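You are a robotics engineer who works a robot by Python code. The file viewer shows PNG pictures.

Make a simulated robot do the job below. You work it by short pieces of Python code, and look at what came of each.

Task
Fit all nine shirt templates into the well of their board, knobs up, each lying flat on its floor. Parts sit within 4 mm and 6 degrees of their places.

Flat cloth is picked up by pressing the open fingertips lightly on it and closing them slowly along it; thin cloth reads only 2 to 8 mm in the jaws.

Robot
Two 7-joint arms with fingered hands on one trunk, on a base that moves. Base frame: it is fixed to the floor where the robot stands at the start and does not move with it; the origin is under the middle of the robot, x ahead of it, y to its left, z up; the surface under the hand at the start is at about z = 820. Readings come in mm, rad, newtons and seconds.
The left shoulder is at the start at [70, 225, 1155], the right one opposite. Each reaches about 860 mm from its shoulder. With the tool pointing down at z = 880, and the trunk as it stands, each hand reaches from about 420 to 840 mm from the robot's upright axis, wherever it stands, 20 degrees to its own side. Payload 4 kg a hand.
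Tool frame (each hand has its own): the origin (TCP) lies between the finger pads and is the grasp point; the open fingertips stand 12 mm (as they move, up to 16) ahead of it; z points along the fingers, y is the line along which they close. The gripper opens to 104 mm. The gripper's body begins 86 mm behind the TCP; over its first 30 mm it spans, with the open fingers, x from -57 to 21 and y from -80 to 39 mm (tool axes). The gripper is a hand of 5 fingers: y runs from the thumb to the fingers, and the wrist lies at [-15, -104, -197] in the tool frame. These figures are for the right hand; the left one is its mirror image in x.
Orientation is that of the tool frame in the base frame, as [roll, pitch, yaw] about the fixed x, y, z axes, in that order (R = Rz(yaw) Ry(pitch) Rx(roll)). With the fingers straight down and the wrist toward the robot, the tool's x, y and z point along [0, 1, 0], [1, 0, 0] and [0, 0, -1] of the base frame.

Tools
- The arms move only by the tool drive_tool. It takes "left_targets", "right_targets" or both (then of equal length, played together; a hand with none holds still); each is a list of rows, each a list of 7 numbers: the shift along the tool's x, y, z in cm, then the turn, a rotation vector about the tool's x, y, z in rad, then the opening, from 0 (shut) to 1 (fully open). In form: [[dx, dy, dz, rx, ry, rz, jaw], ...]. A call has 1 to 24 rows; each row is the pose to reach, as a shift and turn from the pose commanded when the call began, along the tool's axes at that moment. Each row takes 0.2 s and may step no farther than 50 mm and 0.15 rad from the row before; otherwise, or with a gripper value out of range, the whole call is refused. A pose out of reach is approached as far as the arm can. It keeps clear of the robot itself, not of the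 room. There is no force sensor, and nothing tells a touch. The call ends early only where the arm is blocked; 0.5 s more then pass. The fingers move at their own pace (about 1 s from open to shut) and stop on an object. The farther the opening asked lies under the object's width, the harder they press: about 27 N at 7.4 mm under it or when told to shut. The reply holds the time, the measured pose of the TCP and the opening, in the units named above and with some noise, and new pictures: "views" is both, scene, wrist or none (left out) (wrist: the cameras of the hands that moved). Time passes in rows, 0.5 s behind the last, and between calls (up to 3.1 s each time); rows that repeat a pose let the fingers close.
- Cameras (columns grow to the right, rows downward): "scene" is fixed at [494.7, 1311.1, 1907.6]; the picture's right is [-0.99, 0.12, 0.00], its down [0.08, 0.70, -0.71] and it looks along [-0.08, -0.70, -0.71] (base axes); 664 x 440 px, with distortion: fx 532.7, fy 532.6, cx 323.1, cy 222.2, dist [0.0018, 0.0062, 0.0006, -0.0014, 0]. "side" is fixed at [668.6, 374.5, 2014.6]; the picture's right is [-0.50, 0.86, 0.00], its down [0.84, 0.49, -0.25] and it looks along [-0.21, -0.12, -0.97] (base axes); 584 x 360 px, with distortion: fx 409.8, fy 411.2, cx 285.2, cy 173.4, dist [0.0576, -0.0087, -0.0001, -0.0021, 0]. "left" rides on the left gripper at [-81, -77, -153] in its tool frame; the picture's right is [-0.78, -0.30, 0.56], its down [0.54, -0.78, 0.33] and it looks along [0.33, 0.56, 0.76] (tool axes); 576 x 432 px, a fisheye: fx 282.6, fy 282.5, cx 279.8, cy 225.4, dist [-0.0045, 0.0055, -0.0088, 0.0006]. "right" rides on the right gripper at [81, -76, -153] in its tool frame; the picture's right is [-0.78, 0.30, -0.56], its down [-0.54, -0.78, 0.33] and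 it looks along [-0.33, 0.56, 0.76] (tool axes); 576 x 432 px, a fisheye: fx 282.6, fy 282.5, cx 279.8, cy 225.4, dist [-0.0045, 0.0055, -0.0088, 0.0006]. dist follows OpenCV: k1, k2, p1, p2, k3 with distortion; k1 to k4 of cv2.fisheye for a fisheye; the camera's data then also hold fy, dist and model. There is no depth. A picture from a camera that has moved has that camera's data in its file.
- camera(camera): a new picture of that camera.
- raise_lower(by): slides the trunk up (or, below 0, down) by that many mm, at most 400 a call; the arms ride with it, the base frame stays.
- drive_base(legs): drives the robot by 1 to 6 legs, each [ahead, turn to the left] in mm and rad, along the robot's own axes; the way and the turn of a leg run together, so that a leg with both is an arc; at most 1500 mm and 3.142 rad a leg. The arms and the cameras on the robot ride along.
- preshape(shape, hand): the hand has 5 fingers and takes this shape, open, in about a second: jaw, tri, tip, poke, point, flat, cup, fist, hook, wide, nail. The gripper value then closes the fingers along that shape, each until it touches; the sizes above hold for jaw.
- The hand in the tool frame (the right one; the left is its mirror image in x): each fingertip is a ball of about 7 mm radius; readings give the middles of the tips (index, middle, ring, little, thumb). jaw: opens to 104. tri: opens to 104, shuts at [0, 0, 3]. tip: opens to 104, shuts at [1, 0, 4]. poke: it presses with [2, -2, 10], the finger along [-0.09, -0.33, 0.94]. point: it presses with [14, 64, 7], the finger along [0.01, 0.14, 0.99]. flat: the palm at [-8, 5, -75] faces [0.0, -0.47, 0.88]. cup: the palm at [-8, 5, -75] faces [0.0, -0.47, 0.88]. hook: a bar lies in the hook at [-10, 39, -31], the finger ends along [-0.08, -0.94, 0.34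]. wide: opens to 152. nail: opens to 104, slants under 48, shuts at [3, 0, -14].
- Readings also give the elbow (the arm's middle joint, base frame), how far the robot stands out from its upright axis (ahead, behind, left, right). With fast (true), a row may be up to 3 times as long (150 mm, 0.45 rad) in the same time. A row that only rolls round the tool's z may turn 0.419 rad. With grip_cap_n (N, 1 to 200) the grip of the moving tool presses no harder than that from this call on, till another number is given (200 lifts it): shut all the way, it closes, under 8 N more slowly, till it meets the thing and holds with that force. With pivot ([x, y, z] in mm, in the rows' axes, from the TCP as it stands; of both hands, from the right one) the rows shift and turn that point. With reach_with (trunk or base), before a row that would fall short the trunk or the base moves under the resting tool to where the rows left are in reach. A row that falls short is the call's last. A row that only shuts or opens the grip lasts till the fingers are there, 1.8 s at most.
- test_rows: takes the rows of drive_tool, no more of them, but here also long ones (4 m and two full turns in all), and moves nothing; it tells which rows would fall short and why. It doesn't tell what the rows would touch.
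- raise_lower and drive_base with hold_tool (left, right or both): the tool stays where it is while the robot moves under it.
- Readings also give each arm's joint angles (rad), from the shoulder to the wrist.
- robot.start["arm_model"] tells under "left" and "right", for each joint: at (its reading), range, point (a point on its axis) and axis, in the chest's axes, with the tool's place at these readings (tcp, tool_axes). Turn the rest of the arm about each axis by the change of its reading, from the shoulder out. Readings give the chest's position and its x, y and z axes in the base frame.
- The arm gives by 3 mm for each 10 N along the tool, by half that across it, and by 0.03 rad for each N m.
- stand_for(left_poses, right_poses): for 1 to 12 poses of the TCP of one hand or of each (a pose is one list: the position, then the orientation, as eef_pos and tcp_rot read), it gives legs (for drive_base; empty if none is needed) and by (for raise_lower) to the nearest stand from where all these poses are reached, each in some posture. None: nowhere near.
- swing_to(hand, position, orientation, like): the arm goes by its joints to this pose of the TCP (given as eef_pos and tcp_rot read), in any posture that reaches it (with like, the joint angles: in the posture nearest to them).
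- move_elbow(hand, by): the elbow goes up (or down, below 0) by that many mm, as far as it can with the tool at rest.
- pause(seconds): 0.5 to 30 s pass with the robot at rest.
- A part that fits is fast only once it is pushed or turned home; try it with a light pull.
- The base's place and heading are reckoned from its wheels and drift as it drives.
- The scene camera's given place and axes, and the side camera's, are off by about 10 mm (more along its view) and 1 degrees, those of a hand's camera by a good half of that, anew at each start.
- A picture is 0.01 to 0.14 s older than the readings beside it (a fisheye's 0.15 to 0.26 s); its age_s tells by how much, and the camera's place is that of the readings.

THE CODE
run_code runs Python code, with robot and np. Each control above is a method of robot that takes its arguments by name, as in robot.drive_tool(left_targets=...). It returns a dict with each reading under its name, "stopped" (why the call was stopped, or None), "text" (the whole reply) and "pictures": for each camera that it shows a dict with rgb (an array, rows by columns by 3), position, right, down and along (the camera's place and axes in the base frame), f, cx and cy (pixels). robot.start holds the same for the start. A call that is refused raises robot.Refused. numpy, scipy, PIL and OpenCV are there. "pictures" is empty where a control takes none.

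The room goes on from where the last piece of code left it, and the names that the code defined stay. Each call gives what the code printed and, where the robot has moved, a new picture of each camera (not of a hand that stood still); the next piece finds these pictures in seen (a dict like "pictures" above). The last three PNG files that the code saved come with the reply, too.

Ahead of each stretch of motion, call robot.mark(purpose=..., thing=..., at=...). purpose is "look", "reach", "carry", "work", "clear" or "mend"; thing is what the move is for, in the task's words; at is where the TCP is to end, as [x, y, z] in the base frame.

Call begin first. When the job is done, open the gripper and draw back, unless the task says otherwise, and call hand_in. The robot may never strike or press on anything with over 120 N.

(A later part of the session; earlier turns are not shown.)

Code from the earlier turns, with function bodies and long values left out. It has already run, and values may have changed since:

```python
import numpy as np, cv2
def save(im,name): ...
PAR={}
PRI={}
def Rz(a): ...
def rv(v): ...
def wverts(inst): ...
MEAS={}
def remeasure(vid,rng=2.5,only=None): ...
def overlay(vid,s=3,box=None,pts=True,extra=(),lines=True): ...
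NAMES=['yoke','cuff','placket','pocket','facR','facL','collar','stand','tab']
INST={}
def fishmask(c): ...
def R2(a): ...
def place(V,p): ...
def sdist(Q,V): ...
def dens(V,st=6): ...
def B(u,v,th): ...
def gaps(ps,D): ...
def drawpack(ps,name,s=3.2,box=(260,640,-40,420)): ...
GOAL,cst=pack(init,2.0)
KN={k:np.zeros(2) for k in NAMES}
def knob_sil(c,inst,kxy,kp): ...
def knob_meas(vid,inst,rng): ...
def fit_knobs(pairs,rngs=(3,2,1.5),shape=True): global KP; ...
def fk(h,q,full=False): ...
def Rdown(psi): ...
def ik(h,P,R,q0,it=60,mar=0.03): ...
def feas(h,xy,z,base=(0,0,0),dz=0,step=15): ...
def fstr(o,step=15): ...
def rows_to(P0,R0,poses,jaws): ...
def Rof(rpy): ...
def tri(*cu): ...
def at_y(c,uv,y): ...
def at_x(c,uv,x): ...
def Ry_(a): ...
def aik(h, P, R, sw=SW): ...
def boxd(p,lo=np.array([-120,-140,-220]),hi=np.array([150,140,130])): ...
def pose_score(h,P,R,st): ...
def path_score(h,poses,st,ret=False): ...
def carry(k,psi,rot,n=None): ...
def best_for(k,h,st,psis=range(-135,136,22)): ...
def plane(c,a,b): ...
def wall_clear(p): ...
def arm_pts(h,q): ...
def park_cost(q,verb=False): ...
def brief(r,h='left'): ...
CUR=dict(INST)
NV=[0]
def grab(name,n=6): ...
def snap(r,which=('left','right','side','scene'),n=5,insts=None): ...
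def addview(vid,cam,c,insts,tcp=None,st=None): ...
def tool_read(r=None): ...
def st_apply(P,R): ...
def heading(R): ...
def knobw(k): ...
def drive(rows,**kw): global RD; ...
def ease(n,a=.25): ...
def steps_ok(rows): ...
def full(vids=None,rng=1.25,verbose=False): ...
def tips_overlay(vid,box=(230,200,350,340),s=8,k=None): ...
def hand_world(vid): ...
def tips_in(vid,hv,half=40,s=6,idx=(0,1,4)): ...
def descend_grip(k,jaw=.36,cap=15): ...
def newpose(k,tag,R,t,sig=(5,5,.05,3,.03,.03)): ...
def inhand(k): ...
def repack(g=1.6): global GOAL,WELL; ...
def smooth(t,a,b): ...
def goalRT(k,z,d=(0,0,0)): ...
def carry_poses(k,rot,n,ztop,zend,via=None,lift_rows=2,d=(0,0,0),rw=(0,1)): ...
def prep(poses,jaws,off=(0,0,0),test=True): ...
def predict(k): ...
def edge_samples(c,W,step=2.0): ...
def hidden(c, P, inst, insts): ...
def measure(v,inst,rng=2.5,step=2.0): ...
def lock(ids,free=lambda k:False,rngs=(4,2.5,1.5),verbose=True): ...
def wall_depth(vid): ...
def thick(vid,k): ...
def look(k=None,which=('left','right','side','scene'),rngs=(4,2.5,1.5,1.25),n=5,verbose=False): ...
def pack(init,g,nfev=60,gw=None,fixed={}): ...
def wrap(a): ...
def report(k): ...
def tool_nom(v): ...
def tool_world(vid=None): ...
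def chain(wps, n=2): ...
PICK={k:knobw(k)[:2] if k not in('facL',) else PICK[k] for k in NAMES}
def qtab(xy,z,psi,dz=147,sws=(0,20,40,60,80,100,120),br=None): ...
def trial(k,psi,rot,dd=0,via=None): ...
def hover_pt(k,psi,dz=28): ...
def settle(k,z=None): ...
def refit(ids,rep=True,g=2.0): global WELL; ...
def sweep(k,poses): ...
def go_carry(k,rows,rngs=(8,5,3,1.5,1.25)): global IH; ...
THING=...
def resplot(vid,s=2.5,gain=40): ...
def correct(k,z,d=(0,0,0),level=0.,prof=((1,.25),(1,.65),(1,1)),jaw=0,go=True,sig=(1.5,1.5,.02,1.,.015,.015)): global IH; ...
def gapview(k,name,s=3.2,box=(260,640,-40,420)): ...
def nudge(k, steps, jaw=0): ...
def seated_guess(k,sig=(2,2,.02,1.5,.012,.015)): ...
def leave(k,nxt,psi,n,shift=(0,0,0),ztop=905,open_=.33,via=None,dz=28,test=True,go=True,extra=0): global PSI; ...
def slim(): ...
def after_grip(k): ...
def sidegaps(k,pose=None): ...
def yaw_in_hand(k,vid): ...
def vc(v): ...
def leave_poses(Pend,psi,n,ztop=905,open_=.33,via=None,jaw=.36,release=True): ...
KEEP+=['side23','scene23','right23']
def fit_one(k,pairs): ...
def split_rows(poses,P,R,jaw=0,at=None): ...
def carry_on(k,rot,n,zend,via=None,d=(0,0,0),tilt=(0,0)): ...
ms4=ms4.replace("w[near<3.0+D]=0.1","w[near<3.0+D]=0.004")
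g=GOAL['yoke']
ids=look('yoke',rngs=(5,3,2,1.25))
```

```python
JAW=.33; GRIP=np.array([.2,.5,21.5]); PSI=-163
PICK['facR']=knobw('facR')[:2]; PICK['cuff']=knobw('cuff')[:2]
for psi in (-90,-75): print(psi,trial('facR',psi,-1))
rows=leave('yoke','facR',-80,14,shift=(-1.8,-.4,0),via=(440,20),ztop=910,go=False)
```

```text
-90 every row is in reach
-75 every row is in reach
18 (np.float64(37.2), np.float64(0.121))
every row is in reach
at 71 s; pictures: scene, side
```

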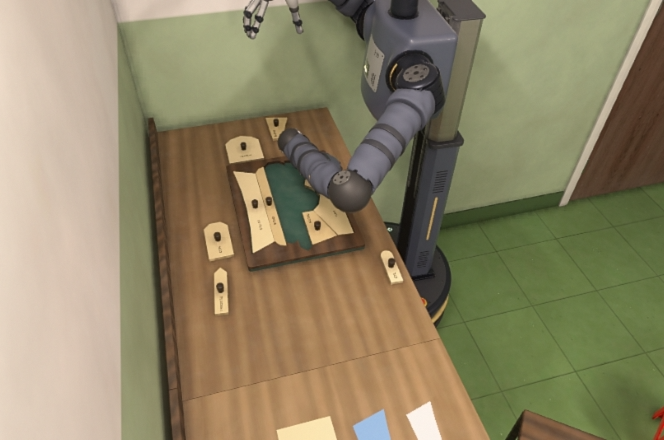

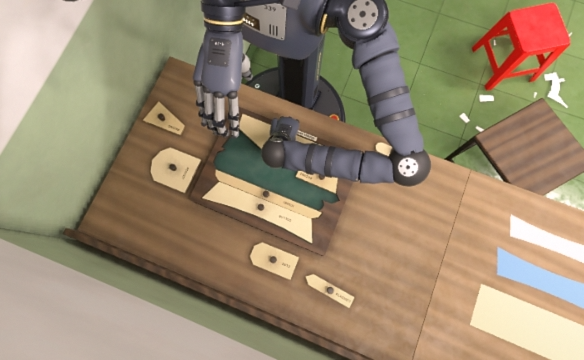

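```python
leave('yoke','facR',-80,14,shift=(-1.8,-.4,0),via=(440,20),ztop=910,test=False)
ids=look('yoke'); KEEP+=ids[1:]; slim()
for kk in [kk for kk in MEAS if kk[0] in('left25',)]: MEAS.pop(kk)
refit(ids+['left27','left28']); report('yoke'); fit_one('facR',[(ids[0],CUR['facR']),('side1',INST['facR'])])
P,R=tool_world(); print('knob',R.T@(knobw('facR')-P),heading(R))
save(overlay(ids[0],2.5),'a.png')
```

```text
18 (np.float64(37.2), np.float64(0.121))
t 75.8 stop None | pos [466.2, -206.0, 871.8] rot [-3.139, 0.0, 0.171] w 34.7 | q [1.196, -0.103, -1.644, 1.491, 1.101, -0.874, 0.169] el [429.5, 204.8, 1095.1] | trunk [74.5, 3.9, 1215.6] base [72.9, -0.5, 0.092]
["left joints allow a turn about the tool's z of: [0.873, -1.047]"]
yoke pose [338.791 172.32   -3.091  -0.      0.     -0.   ] sd [0.139 0.245 0.001 0.001 0.    0.   ] n {'right30': 72, 'side30': 60, 'scene30': 90}
vp [ 0.65   0.525 -0.671 -0.     0.002 -0.   ]
yoke-well 1.17; pocket-well 55.57; pocket-yoke 1.90; pocket-stand 1.94; pocket-tab 1.91; collar-well 1.35; collar-stand 2.57; stand-well 1.17; stand-tab 2.12; cuff-well 1.21; cuff-pocket 1.88; cuff-stand 2.28; cuff-facR 1.95; placket-well 1.24; placket-pocket 1.89; placket-tab 1.99; tab-well 1.33; facL-well 1.57; facL-yoke 1.96; facL-pocket 2.12; facL-placket 1.97; facR-well 1.49; facR-yoke 1.99; facR-pocket 1.94
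zt,zr,zw [824.514] [836.526] [836.683] [0.338] cam [-4.11  -2.256 -1.439 -0.002 -0.    -0.007]
yoke err [ 0.31  0.75 -0.49] ztop -0.0 (836.7..836.7) knob in hand [ -65.6 -394.1   35.7] gaps {'well': np.float64(0.29), 'facL': np.float64(1.37)}
facR knob [ 1.503 -4.311]
knob [-0.204  0.506 46.061] -80.11951144638262
at 76 s; pictures: scene, left, side, a.png
```

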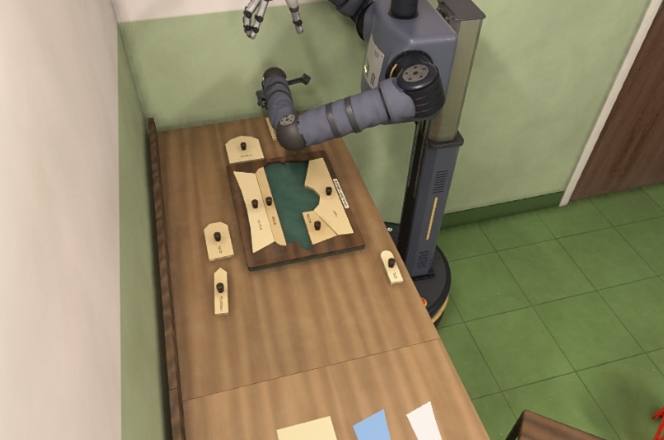

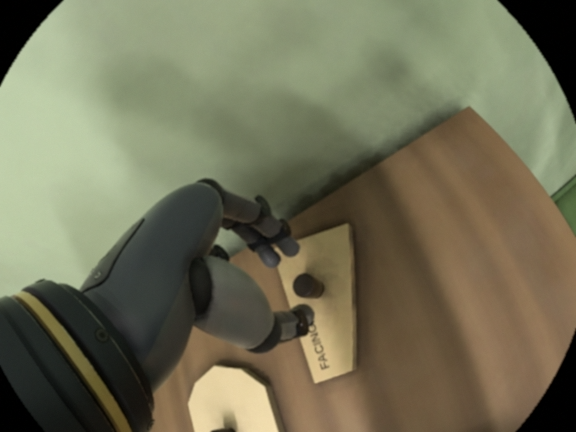

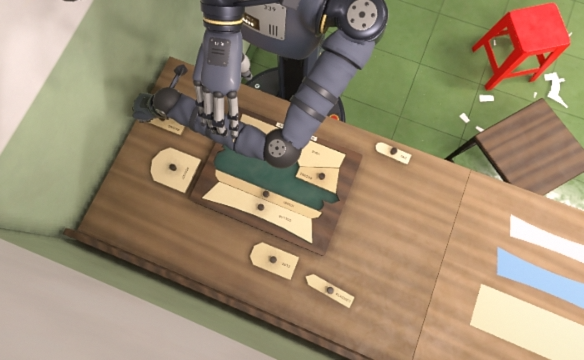

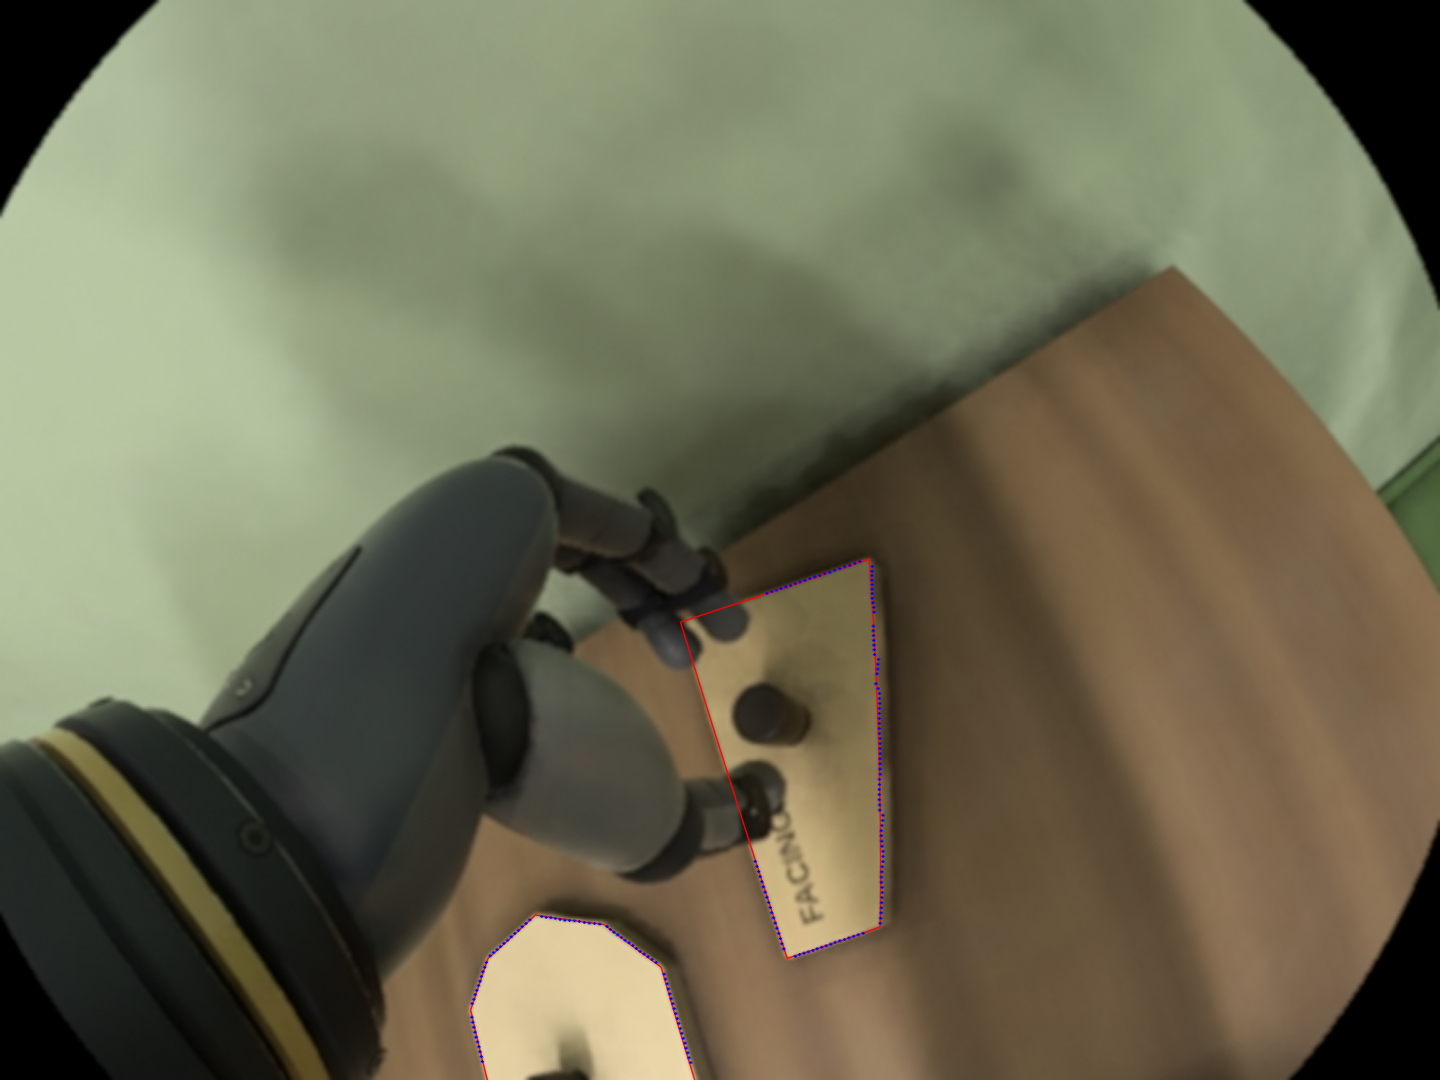

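```python
PLACE={k:place(KN[k][None],GOAL[k])[0] for k in NAMES}
descend_grip('facR',jaw=.33,cap=18); ids=after_grip('facR')
ps=carry_poses('facR',-1,12,868,852,d=(-.4,.8,0)); print(sweep('facR',ps)); rows=prep(ps,0)
ids=go_carry('facR',rows); sidegaps('facR'); sidegaps('facR',GOAL['facR']); print(yaw_in_hand('facR',ids[0]))
save(overlay(ids[0],2.5),'a.png')
```

```text
descend [-0.473 -0.08  24.564] [-0.004  0.003  0.   ]
t 78.1 stop None | pos [464.8, -205.2, 845.4] rot [-3.139, 0.0, 0.171] w 11.6 | q [1.115, -0.103, -1.628, 1.454, 1.047, -0.874, 0.124] el [418.7, 209.1, 1071.9] | trunk [76.6, 3.4, 1215.1] base [72.9, -0.5, 0.092]
["left joints allow a turn about the tool's z of: [0.873, -1.047]"]
facR pose [ 463.12  -201.955   -0.027  824.472    0.      -0.004] sd [0.264 0.254 0.003 0.289 0.004 0.003] n {'left31': 118, 'right31': 2, 'side31': 16, 'scene31': 13}
vp [-0.574  0.684 -0.763  0.     0.001  0.   ]
[ 462.116 -201.787   -0.007   -0.      -0.       0.   ] [ 0.999  0.387 20.515] [[-9.5, 11.0, 3.1], [9.3, 13.0, 3.4], [0.3, -12.4, 2.0]]
{'wall': (29.1, 0)}
12 (np.float64(29.7), np.float64(0.001))
every row is in reach
t 81.0 stop None | pos [414.5, 58.6, 873.7] rot [3.139, 0.003, 0.184] w 10.2 | q [1.117, 0.744, -1.6, 2.19, 1.11, -0.846, -0.012] el [333.4, 462.0, 1102.4] | trunk [74.3, 4.1, 1215.8] base [72.9, -0.5, 0.092]
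["left joints allow a turn about the tool's z of: [3.491, -1.571]"]
left32 561 mad 0.149 out 0.25
right32 528 mad 0.135 out 0.09
side32 502 mad 0.105 out 0.08
scene32 450 mad 0.147 out 0.08
facR pose [413.96   59.069  -0.011 852.364   0.025  -0.026] sd [0.184 0.124 0.004 0.211 0.007 0.006] n {'left32': 149, 'right32': 24, 'side32': 16, 'scene32': 19}
vp [ 0.654 -0.487 -0.1    0.002 -0.002 -0.004]
facR err [-0.37  1.21  0.1 ] ztop 852.4 (850.1..854.6) knob in hand [ 2.   1.1 20.4] gaps {'well': np.float64(1.78), 'yoke': np.float64(1.41)}
(387,68):1.4/2.0/2.6 (412,8):2.9/2.8/2.7 (441,67):2.3/-/- (416,127):-/-/3.1
(388,67):2.2/2.6/3.1 (412,7):1.8/1.6/1.5 (441,66):2.0/-/- (416,126):-/-/3.2
(np.float64(11.02), array([-0.031,  0.021]))
at 81 s; pictures: scene, left, side, a.png
```

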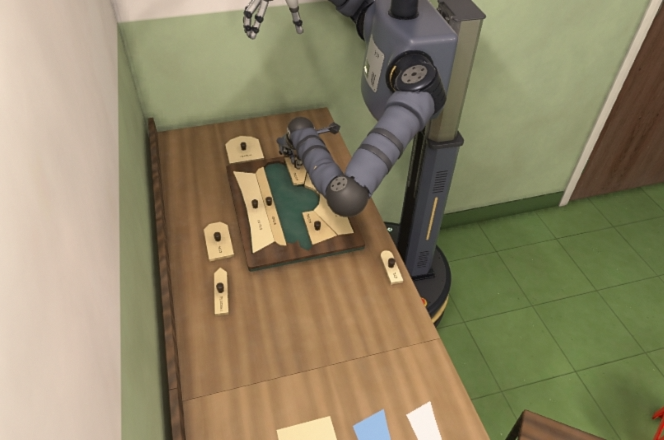

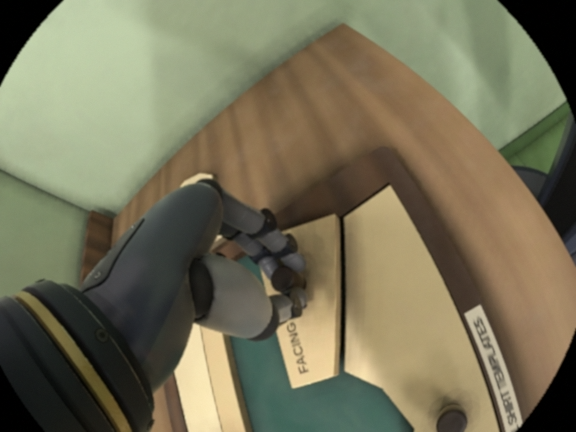

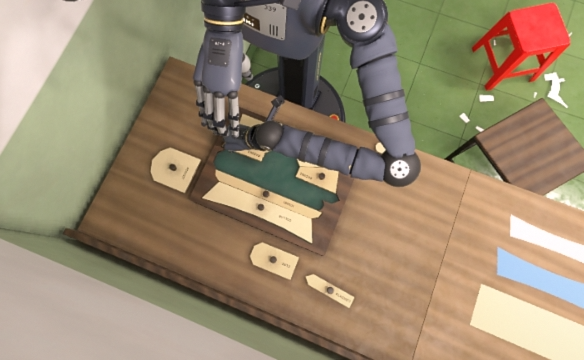

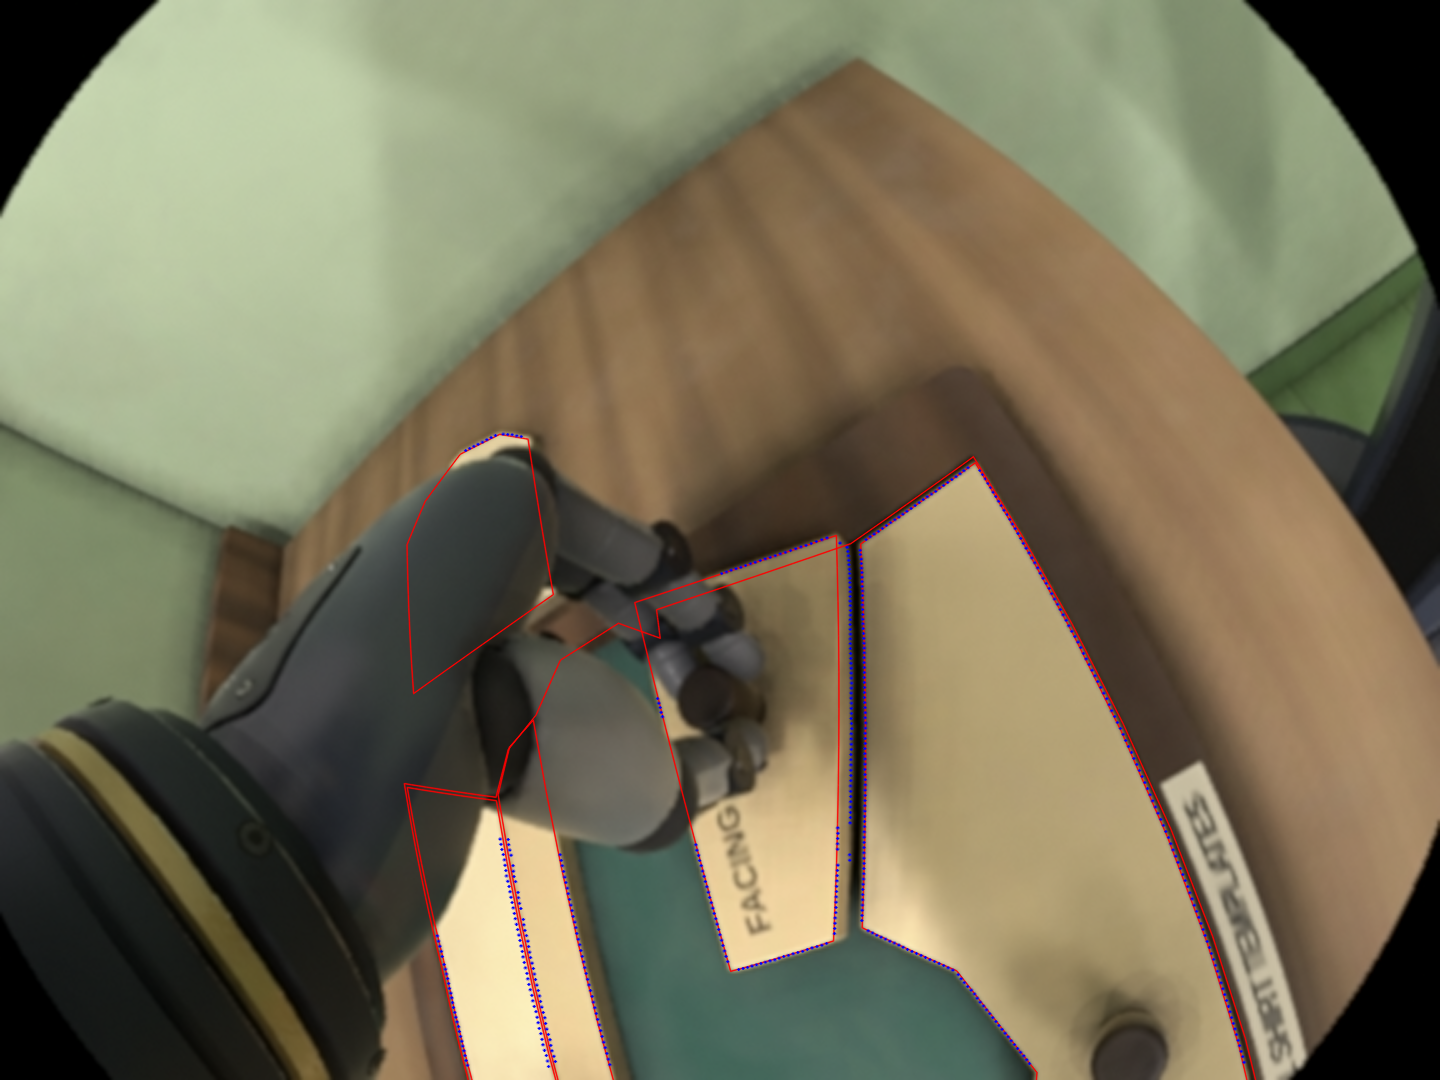

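```python
correct('facR',836.5,d=(-.2,.7,0),level=(.7,.7),prof=((.7,.15),(1,.35),(1,.6),(1,.85),(1,1))); ids=look('facR',rngs=(4,2,1.25)); report('facR'); sidegaps('facR'); print(tool_world()[0])
save(overlay(ids[0],5,(220,170,420,410),lines=False),'a.png')
```

```text
correct [  0.173  -0.513 -15.864] deg [-1.     1.059 -0.099]
t 82.4 stop None | pos [416.8, 55.3, 859.6] rot [3.127, 0.021, 0.182] w 11.3 | q [1.093, 0.738, -1.609, 2.149, 1.127, -0.81, -0.051] el [332.5, 460.7, 1096.4] | trunk [73.6, 2.2, 1215.9] base [72.9, -0.5, 0.092]
["left joints allow a turn about the tool's z of: [3.491, -1.571]"]
facR pose [415.29   57.423  -0.02  837.442  -0.003  -0.012] sd [0.425 0.128 0.006 0.655 0.01  0.014] n {'left33': 115, 'right33': 26, 'side33': 15, 'scene33': 21}
vp [-0.846  0.892 -0.367  0.001 -0.003 -0.003]
facR err [ 0.96 -0.43 -0.38] ztop 837.4 (837.1..838.0) knob in hand [ 2.4  1.3 22.4] gaps {'well': np.float64(0.88), 'yoke': np.float64(3.58)}
(389,67):3.6/3.7/3.8 (413,7):1.7/1.3/0.9 (442,65):1.4/-/- (418,125):-/-/4.6
[414.471  54.272 859.89 ]
at 82 s; pictures: scene, left, side, a.png
```

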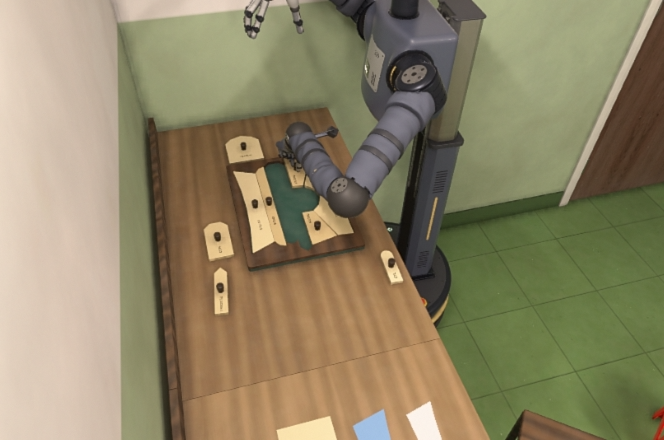

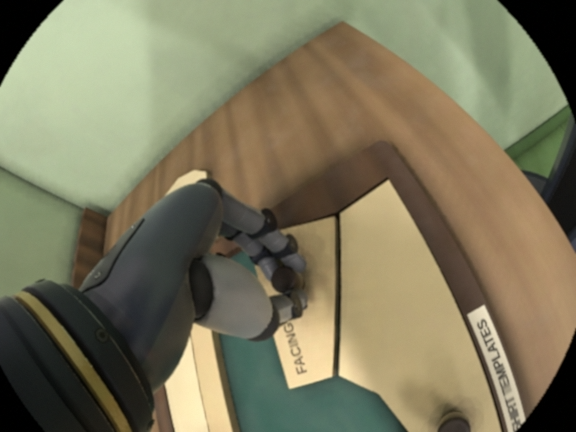

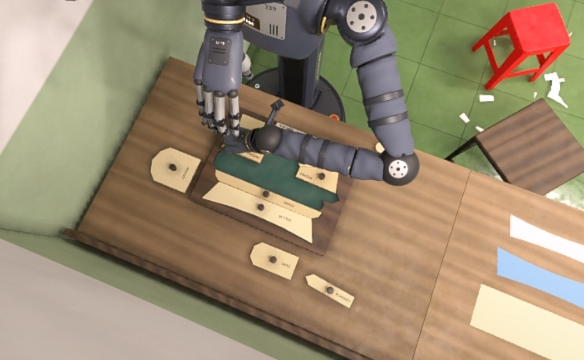

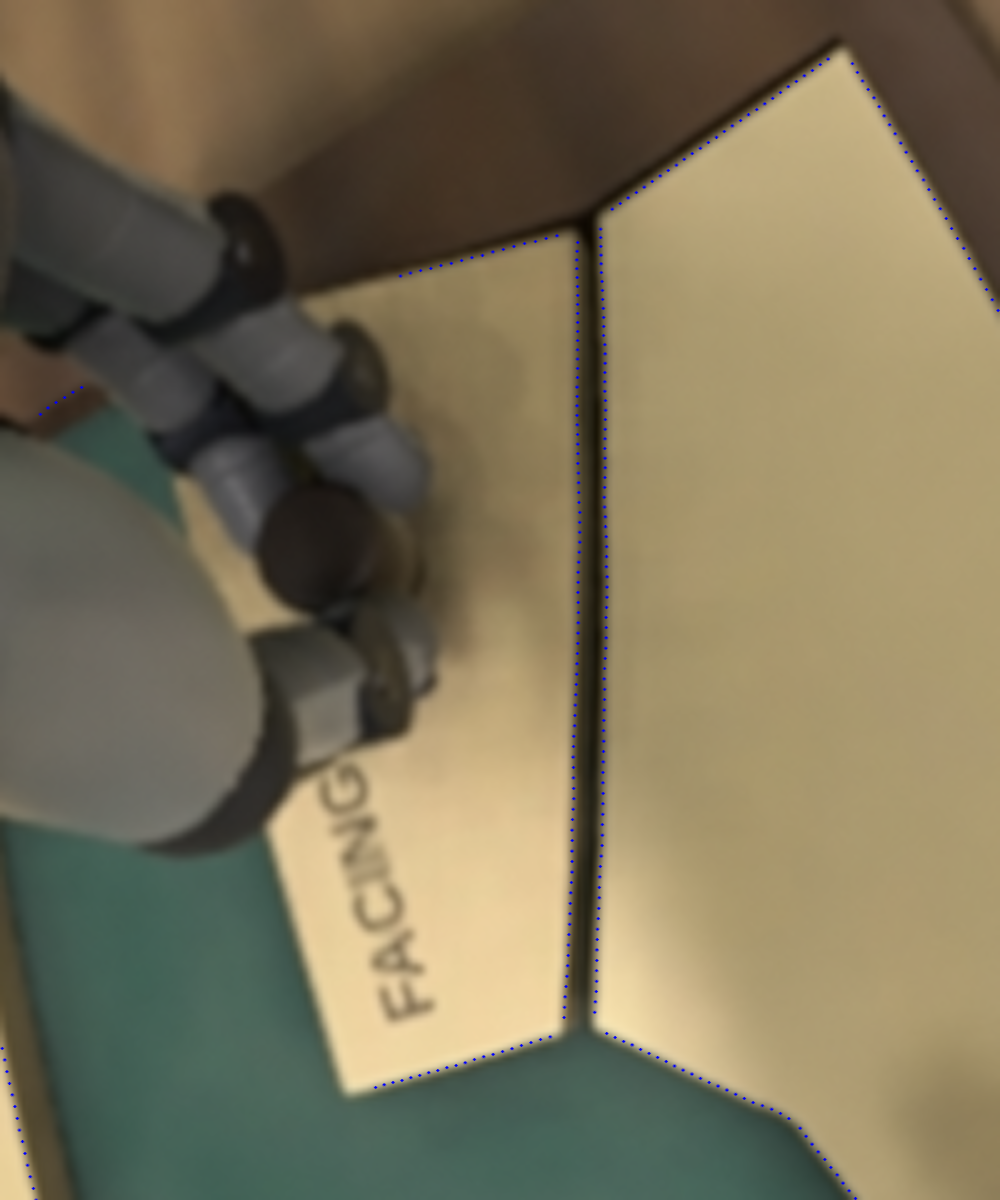

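```python
key=CUR['facR'][1]; PAR[key][3:]=[836.7,0,0]; PRI[key]=(PAR[key].copy(),np.array([3,3,.03,.7,.008,.008]))
sd=lock(ids,lambda q:q==key,(6,4,2,1.25)); print(PAR[key],sd[key]); report('facR'); sidegaps('facR')
save(overlay(ids[0],5,(220,170,420,410)),'a.png')
```

```text
left33 531 mad 0.249 out 0.32
right33 549 mad 0.128 out 0.09
side33 488 mad 0.109 out 0.06
scene33 448 mad 0.153 out 0.08
[416.476  57.753  -0.033 839.442   0.003  -0.015] [0.326 0.113 0.006 0.237 0.006 0.007]
facR err [ 2.14 -0.1  -1.14] ztop 839.4 (838.7..840.0) knob in hand [ 3.5  1.2 20.4] gaps {'well': np.float64(0.45), 'yoke': np.float64(4.15)}
(390,68):5.4/4.8/4.2 (413,7):2.5/1.7/0.8 (443,65):0.9/-/- (420,126):-/-/6.7
at 82 s; pictures: a.png
```

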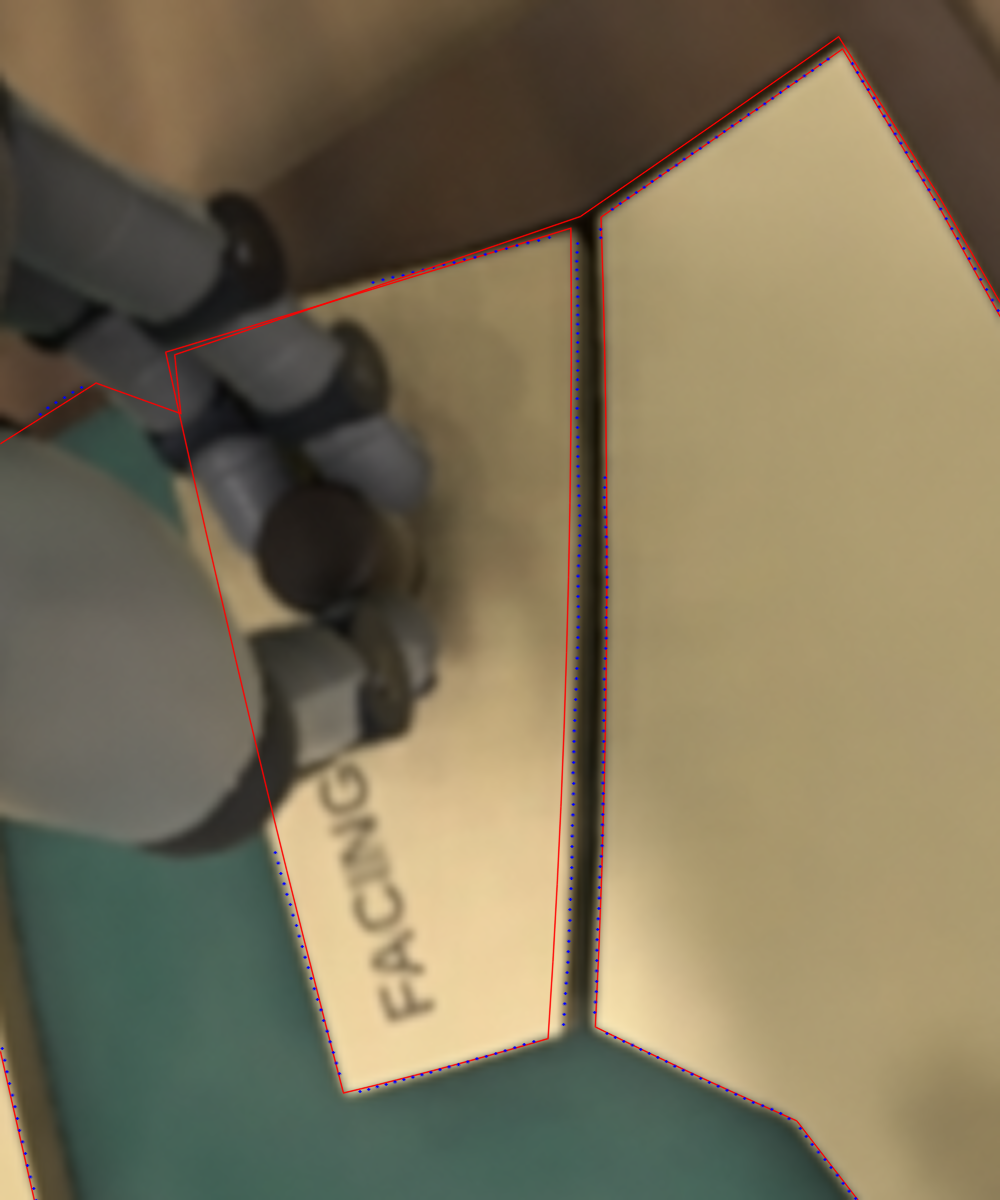

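```python
PAR[key][:]=[415.8,57.5,-.015,841,-.02,-.09]; PRI[key]=(PAR[key].copy(),np.array([3,3,.03,3,.06,.06]))
m0=ms4; 
sd=lock(ids,lambda q:q==key,(5,3,2,1.25)); print(PAR[key],sd[key]); report('facR'); sidegaps('facR'); print(wverts(CUR['facR']).round(1))
save(overlay(ids[0],5,(220,170,420,410)),'a.png')
save(np.concatenate([overlay(ids[3],12,(270,150,320,200),lines=False,pts=False),overlay(ids[2],12,(210,120,260,170),lines=False,pts=False)],1),'b.png')
```

```text
left33 560 mad 0.171 out 0.14
right33 548 mad 0.131 out 0.09
side33 488 mad 0.104 out 0.06
scene33 449 mad 0.150 out 0.08
[416.291  57.633  -0.02  840.343  -0.027  -0.141] [0.142 0.117 0.004 0.196 0.008 0.007]
facR err [ 1.96 -0.22 -0.42] ztop 840.3 (836.0..846.8) knob in hand [ 3.3  1.3 19.2] gaps {'well': np.float64(-0.05), 'yoke': np.float64(4.55)}
(390,67):4.6/4.6/4.7 (414,7):2.0/1.6/1.2 (443,65):0.5/-/- (419,126):-/-/5.6
[[403.1 123.5 836.7]
 [376.6  10.5 836. ]
 [450.9   2.9 846.8]
 [434.7 127.6 841. ]]
at 82 s; pictures: a.png, b.png
```

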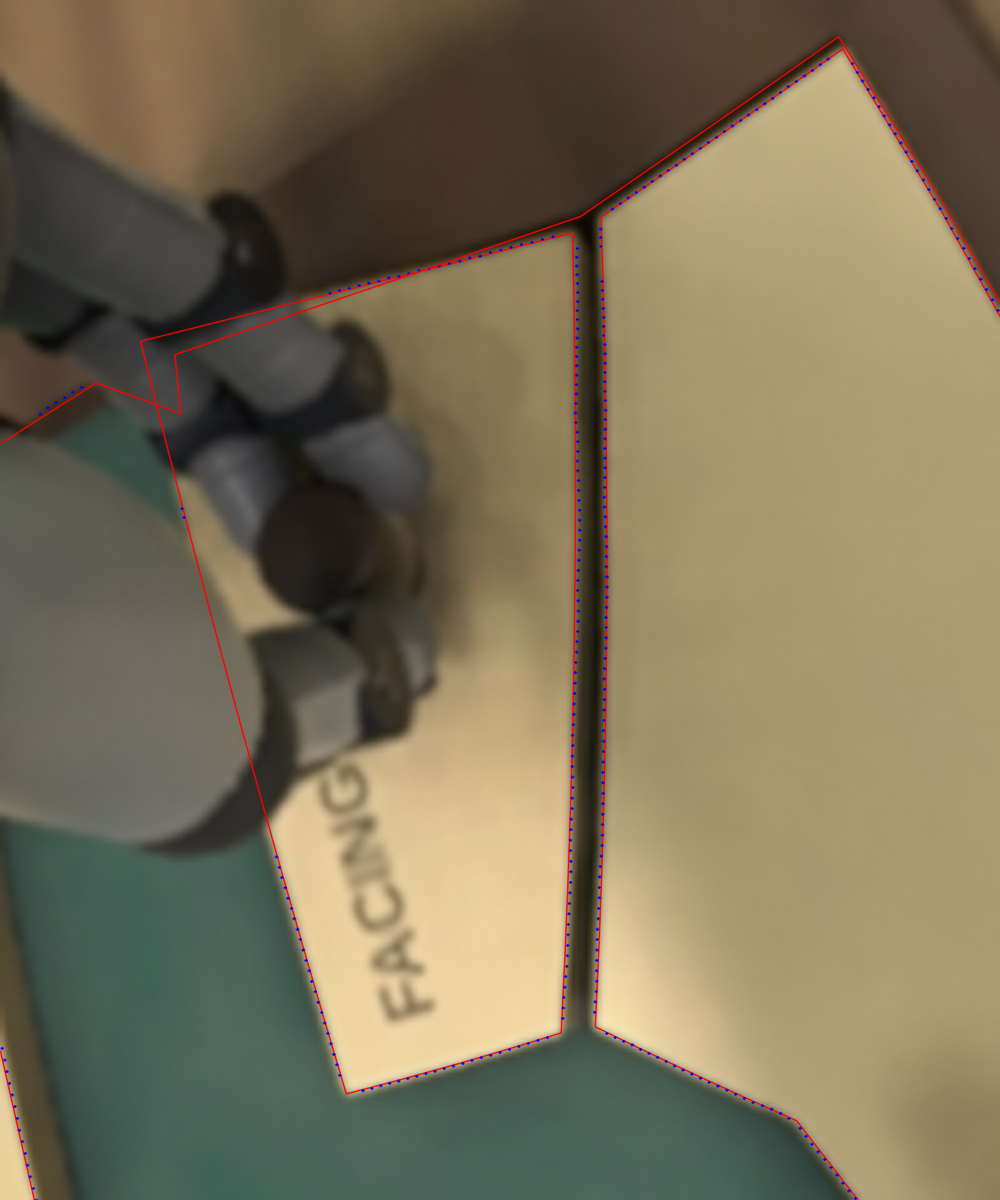

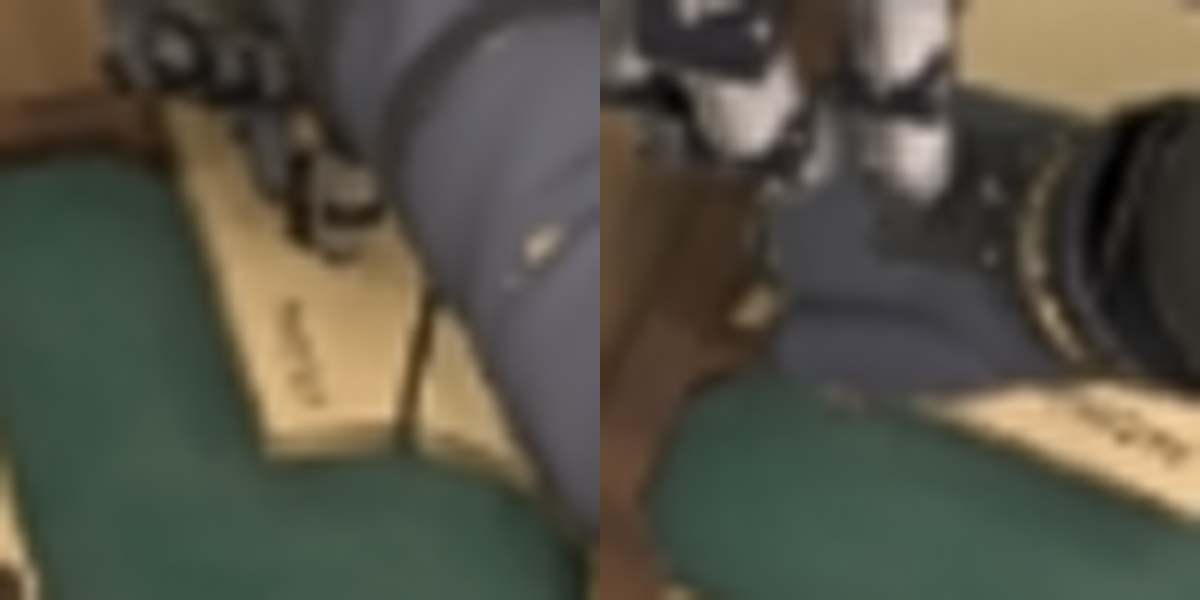

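```python
robot.mark(purpose='mend',thing=THING['facR'],at=[413,55,857])
nudge('facR',[(-.5,0,2.4,0),(-1.6,.2,3.2,0),(-2.6,.3,3.2,0),(-2.6,.3,2,0),(-2.2,.3,.6,0),(-1.8,.2,-.2,0)])
seated_guess('facR',(2,2,.02,3,.05,.05)); ids=look('facR',rngs=(5,3,2,1.25)); report('facR'); sidegaps('facR'); print(tool_world()[0])
save(overlay(ids[0],5,(220,170,420,410)),'a.png')
```

```text
t 83.7 stop None | pos [414.4, 56.9, 857.3] rot [3.131, 0.023, 0.183] w 10.7 | q [1.086, 0.74, -1.613, 2.152, 1.117, -0.812, -0.045] el [329.5, 461.4, 1098.2] | trunk [75.0, 3.3, 1215.5] base [73.0, -0.5, 0.092]
["left joints allow a turn about the tool's z of: [3.491, -1.571]"]
facR pose [413.729  58.769  -0.018 837.504  -0.     -0.029] sd [0.242 0.116 0.004 0.218 0.007 0.01 ] n {'left34': 146, 'right34': 26, 'side34': 14, 'scene34': 22}
vp [-0.336  0.61  -0.099  0.002  0.    -0.004]
facR err [-0.6   0.91 -0.28] ztop 837.5 (836.3..838.6) knob in hand [ 2.5  1.5 20.1] gaps {'well': np.float64(2.15), 'yoke': np.float64(1.65)}
(387,68):1.7/1.9/2.1 (411,8):2.8/2.5/2.2 (440,66):2.9/-/- (416,127):-/-/3.2
[412.84   55.751 857.657]
at 84 s; pictures: scene, side, a.png
```

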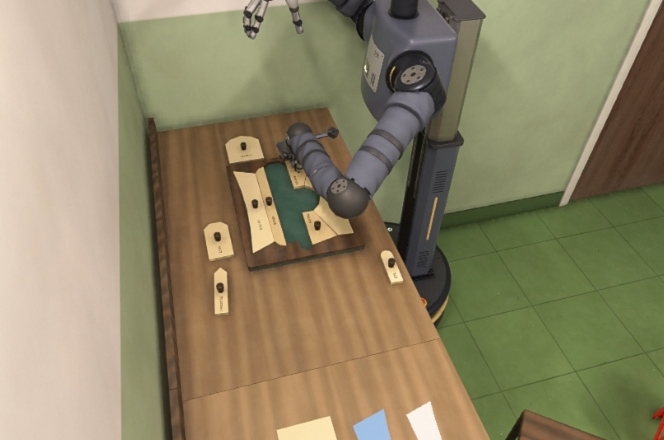

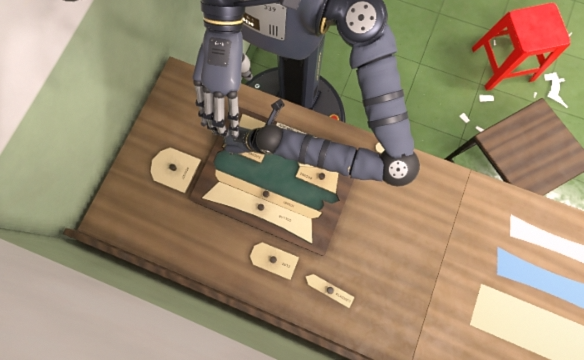

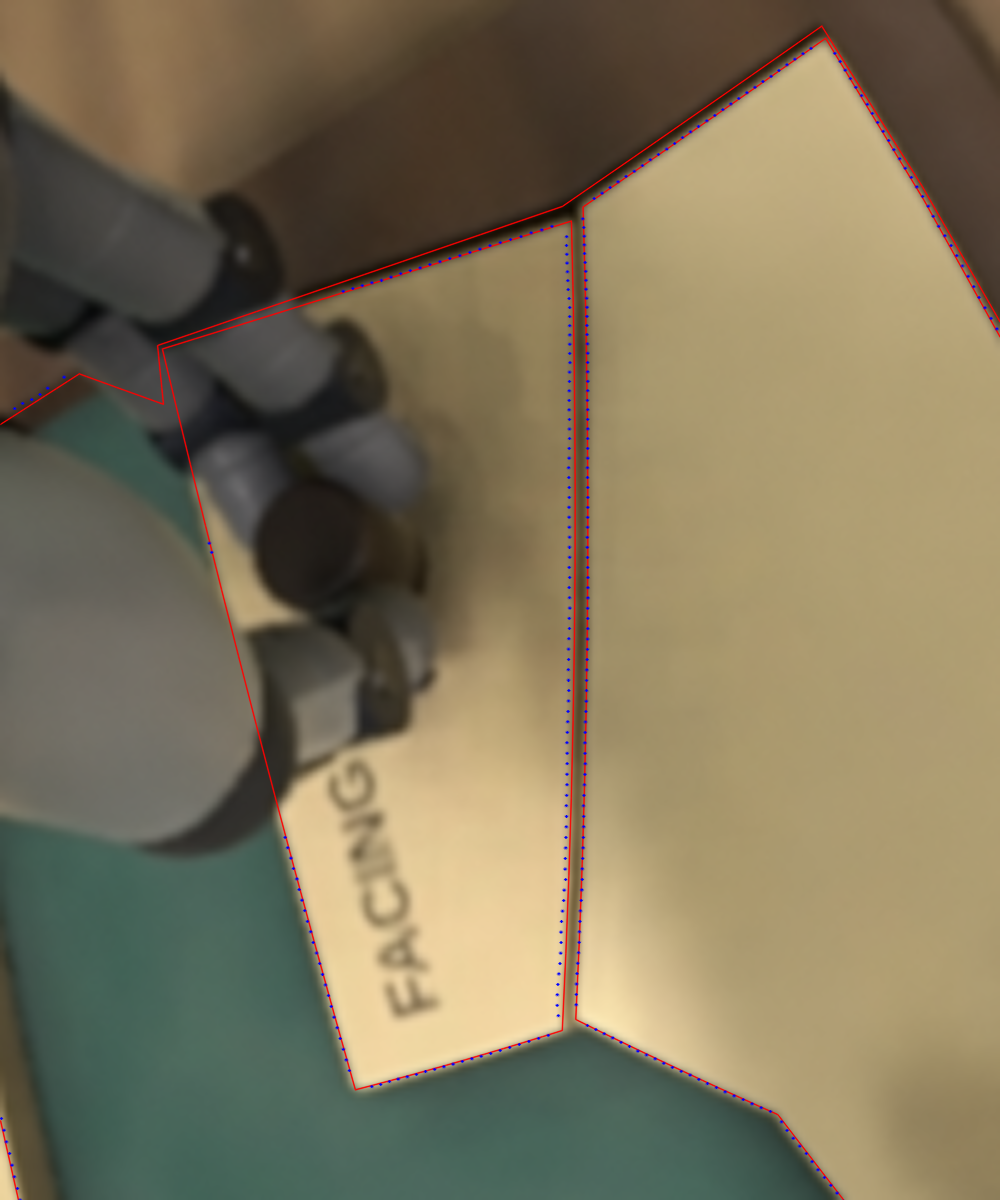

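```python
def leave(k,nxt,psi,n,shift=(0,0,0),ztop=905,open_=.33,via=None,dz=28,test=True,go=True,extra=0):
    global PSI
    Pe=hover_pt(nxt,psi,dz)+[0,0,extra] if isinstance(nxt,str) else np.array(nxt,float)
    ps,js=leave_poses(Pe,psi,n,ztop=ztop,open_=open_,via=via); sh=np.array(shift,float)
    if sh.any(): ps=[(ps[0][0]+sh*.6+[0,0,.6],ps[0][1]),(ps[0][0]+sh+[0,0,.6],ps[0][1])]+[(p+(sh+[0,0,.6])*(i<3),r) for i,(p,r) in enumerate(ps)]; js=[0,0]+js
    P,R=tool_world(); parts=[]; i=0; cut=[len(ps)] if len(ps)<=24 else [len(ps)-n,len(ps)] if n<=24 else [len(ps)-24,len(ps)]
    for j in cut: parts.append(rows_to(P,R,ps[i:j],js[i:j])); P,R=ps[j-1]; i=j
    print([(len(p),steps_ok(p)) for p in parts])
    if test:
        P,R=tool_world(); sub=ps[::-1][::2][::-1] if len(ps)>24 else ps; print(robot.test_rows(left_targets=[[float(a) for a in w] for w in rows_to(P,R,sub,[JAW]*len(sub))])['text'].split('\nleft fingertips')[0])
    if not go: return
    for i,p in enumerate(parts):
        if isinstance(nxt,str) and i==len(parts)-1: robot.mark(purpose='reach',thing=THING[nxt],at=hover_pt(nxt,psi,0).round().tolist())
        else: robot.mark(purpose='clear',thing=THING[k],at=ps[cut[i]-1][0].round().tolist())
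        drive(p)
    PSI=psi; settle(k)
leave('facR','cuff',-70,11,shift=(0,-2,0),ztop=912)
ids=look('facR'); KEEP+=ids[1:]
for kk in [kk for kk in MEAS if kk[0] in('left33','left32','left34')]: MEAS.pop(kk)
slim(); refit(ids+['left31']); report('facR'); sidegaps('facR'); fit_one('cuff',[(ids[0],CUR['cuff']),('side1',INST['cuff'])])
P,R=tool_world(); print('knob',R.T@(knobw('cuff')-P),heading(R))
```

```text
[(16, (np.float64(39.4), np.float64(0.018)))]
every row is in reach
t 88.2 stop None | pos [655.9, 310.1, 872.0] rot [3.13, 0.002, 0.351] w 34.6 | q [1.187, 0.787, -1.36, 1.147, 1.958, -1.073, -1.169] el [332.5, 472.2, 1126.3] | trunk [74.9, 3.9, 1214.4] base [72.9, -0.5, 0.092]
["left joints allow a turn about the tool's z of: [0.873, -4.014]"]
facR pose [413.518  57.85   -0.024  -0.     -0.      0.   ] sd [0.15  0.22  0.004 0.001 0.    0.   ] n {'left35': 68, 'right35': 70, 'side35': 43, 'scene35': 32}
vp [-0.119 -1.04   0.095 -0.001 -0.    -0.001]
yoke-well 1.14; pocket-well 55.53; pocket-yoke 1.92; pocket-stand 1.96; pocket-tab 1.91; collar-well 1.35; collar-stand 2.48; stand-well 1.07; stand-tab 2.01; cuff-well 1.15; cuff-pocket 1.90; cuff-stand 2.11; cuff-facR 1.94; placket-well 1.20; placket-pocket 1.86; placket-tab 1.99; tab-well 1.34; facL-well 1.59; facL-yoke 1.97; facL-pocket 2.09; facL-placket 1.96; facR-well 1.28; facR-yoke 1.92; facR-pocket 1.96
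zt,zr,zw [824.489] [836.501] [836.636] [0.316] cam [-4.114 -2.252 -1.436 -0.002 -0.    -0.007]
facR err [-0.95 -0.12 -0.56] ztop 0.0 (836.6..836.6) knob in hand [-311.4  157.8   39. ] gaps {'well': np.float64(0.81), 'yoke': np.float64(1.57)}
(387,67):1.9/1.7/1.6 (411,7):1.9/1.4/0.8 (440,65):3.3/-/- (416,126):-/-/2.9
cuff knob [ 0.57  -1.304]
knob [ 1.166  1.511 48.015] -69.96661187309937
at 88 s; pictures: scene, left, side
```

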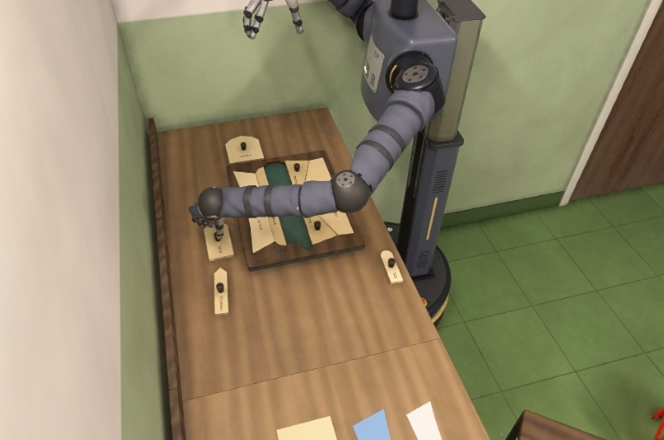

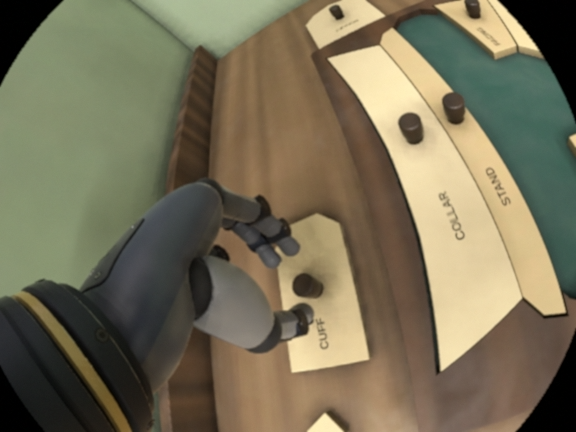

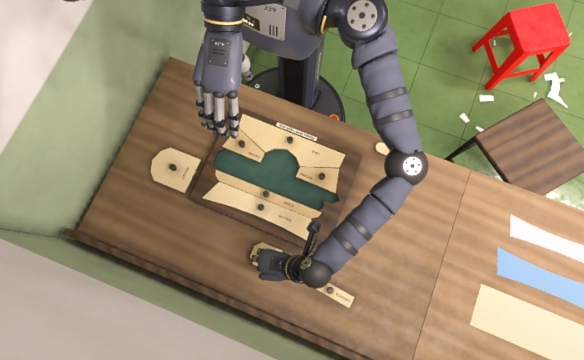

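```python
descend_grip('cuff',jaw=.33,cap=18); ids=after_grip('cuff')
ps=carry_poses('cuff',-1,13,882,852,d=(-.9,4,0),via=(600,120)); print(sweep('cuff',ps)); rows=prep(ps,0)
ids=go_carry('cuff',rows); sidegaps('cuff'); sidegaps('cuff',GOAL['cuff']); print(yaw_in_hand('cuff',ids[0]))
save(overlay(ids[0],4,(150,130,480,432)),'a.png')
```

```text
descend [ 0.873  1.251 26.512] [ 0.011  0.004 -0.   ]
t 90.7 stop None | pos [656.7, 309.1, 847.4] rot [-3.14, -0.006, 0.351] w 10.6 | q [1.166, 0.757, -1.396, 1.103, 1.967, -1.028, -1.208] el [338.0, 466.0, 1118.1] | trunk [75.8, 3.5, 1215.9] base [72.9, -0.5, 0.092]
["left joints allow a turn about the tool's z of: [0.873, -3.84]"]
cuff pose [655.026 308.818   0.01  824.791  -0.001  -0.001] sd [0.082 0.063 0.002 0.228 0.002 0.003] n {'left36': 160, 'right36': 44, 'side36': 21, 'scene36': 36}
vp [ 0.253 -0.718 -0.714  0.001  0.001 -0.002]
[654.562 308.52   -0.002   0.     -0.      0.   ] [ 0.278 -0.161 21.881] [[-9.3, 10.1, 3.6], [8.6, 11.2, 3.0], [-0.5, -15.3, 3.1]]
{'facR': (19.4, 12), 'collar': (14.8, 6), 'stand': (14.8, 7)}
13 (np.float64(36.5), np.float64(0.003))
every row is in reach
t 93.8 stop None | pos [478.3, 71.8, 874.7] rot [-3.139, 0.0, 0.326] w 9.7 | q [1.216, 0.728, -1.637, 2.039, 1.185, -0.782, 0.016] el [346.7, 460.5, 1121.8] | trunk [74.8, 3.9, 1215.8] base [72.9, -0.5, 0.092]
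["left joints allow a turn about the tool's z of: [3.142, -2.618]"]
left37 850 mad 0.210 out 0.11
right37 438 mad 0.137 out 0.10
side37 451 mad 0.140 out 0.08
scene37 388 mad 0.193 out 0.11
cuff pose [477.689  73.038  -0.008 850.195   0.005   0.01 ] sd [0.16  0.085 0.003 0.594 0.01  0.012] n {'left37': 154, 'right37': 33, 'side37': 17, 'scene37': 32}
vp [-0.919  0.602 -0.408 -0.001 -0.    -0.001]
cuff err [1.87 2.57 0.52] ztop 850.2 (849.6..850.9) knob in hand [ 0.7 -0.1 22.7] gaps {'well': np.float64(1.03), 'stand': np.float64(0.3), 'facR': np.float64(4.03)}
(444,75):4.0/5.0/5.9 (462,12):5.5/5.1/4.2 (488,7):3.6/3.6/1.7 (510,19):1.1/1.7/0.8 (509,85):0.3/0.6/0.8 (468,135):2.8/-/6.5
(442,73):2.4/2.9/3.3 (460,9):2.9/1.7/1.5 (485,4):1.5/1.3/1.2 (508,16):1.2/1.7/2.3 (507,82):2.9/2.7/2.5 (467,133):4.5/-/4.4
(np.float64(19.15), array([0.01 , 0.004]))
at 94 s; pictures: scene, left, side, a.png
```

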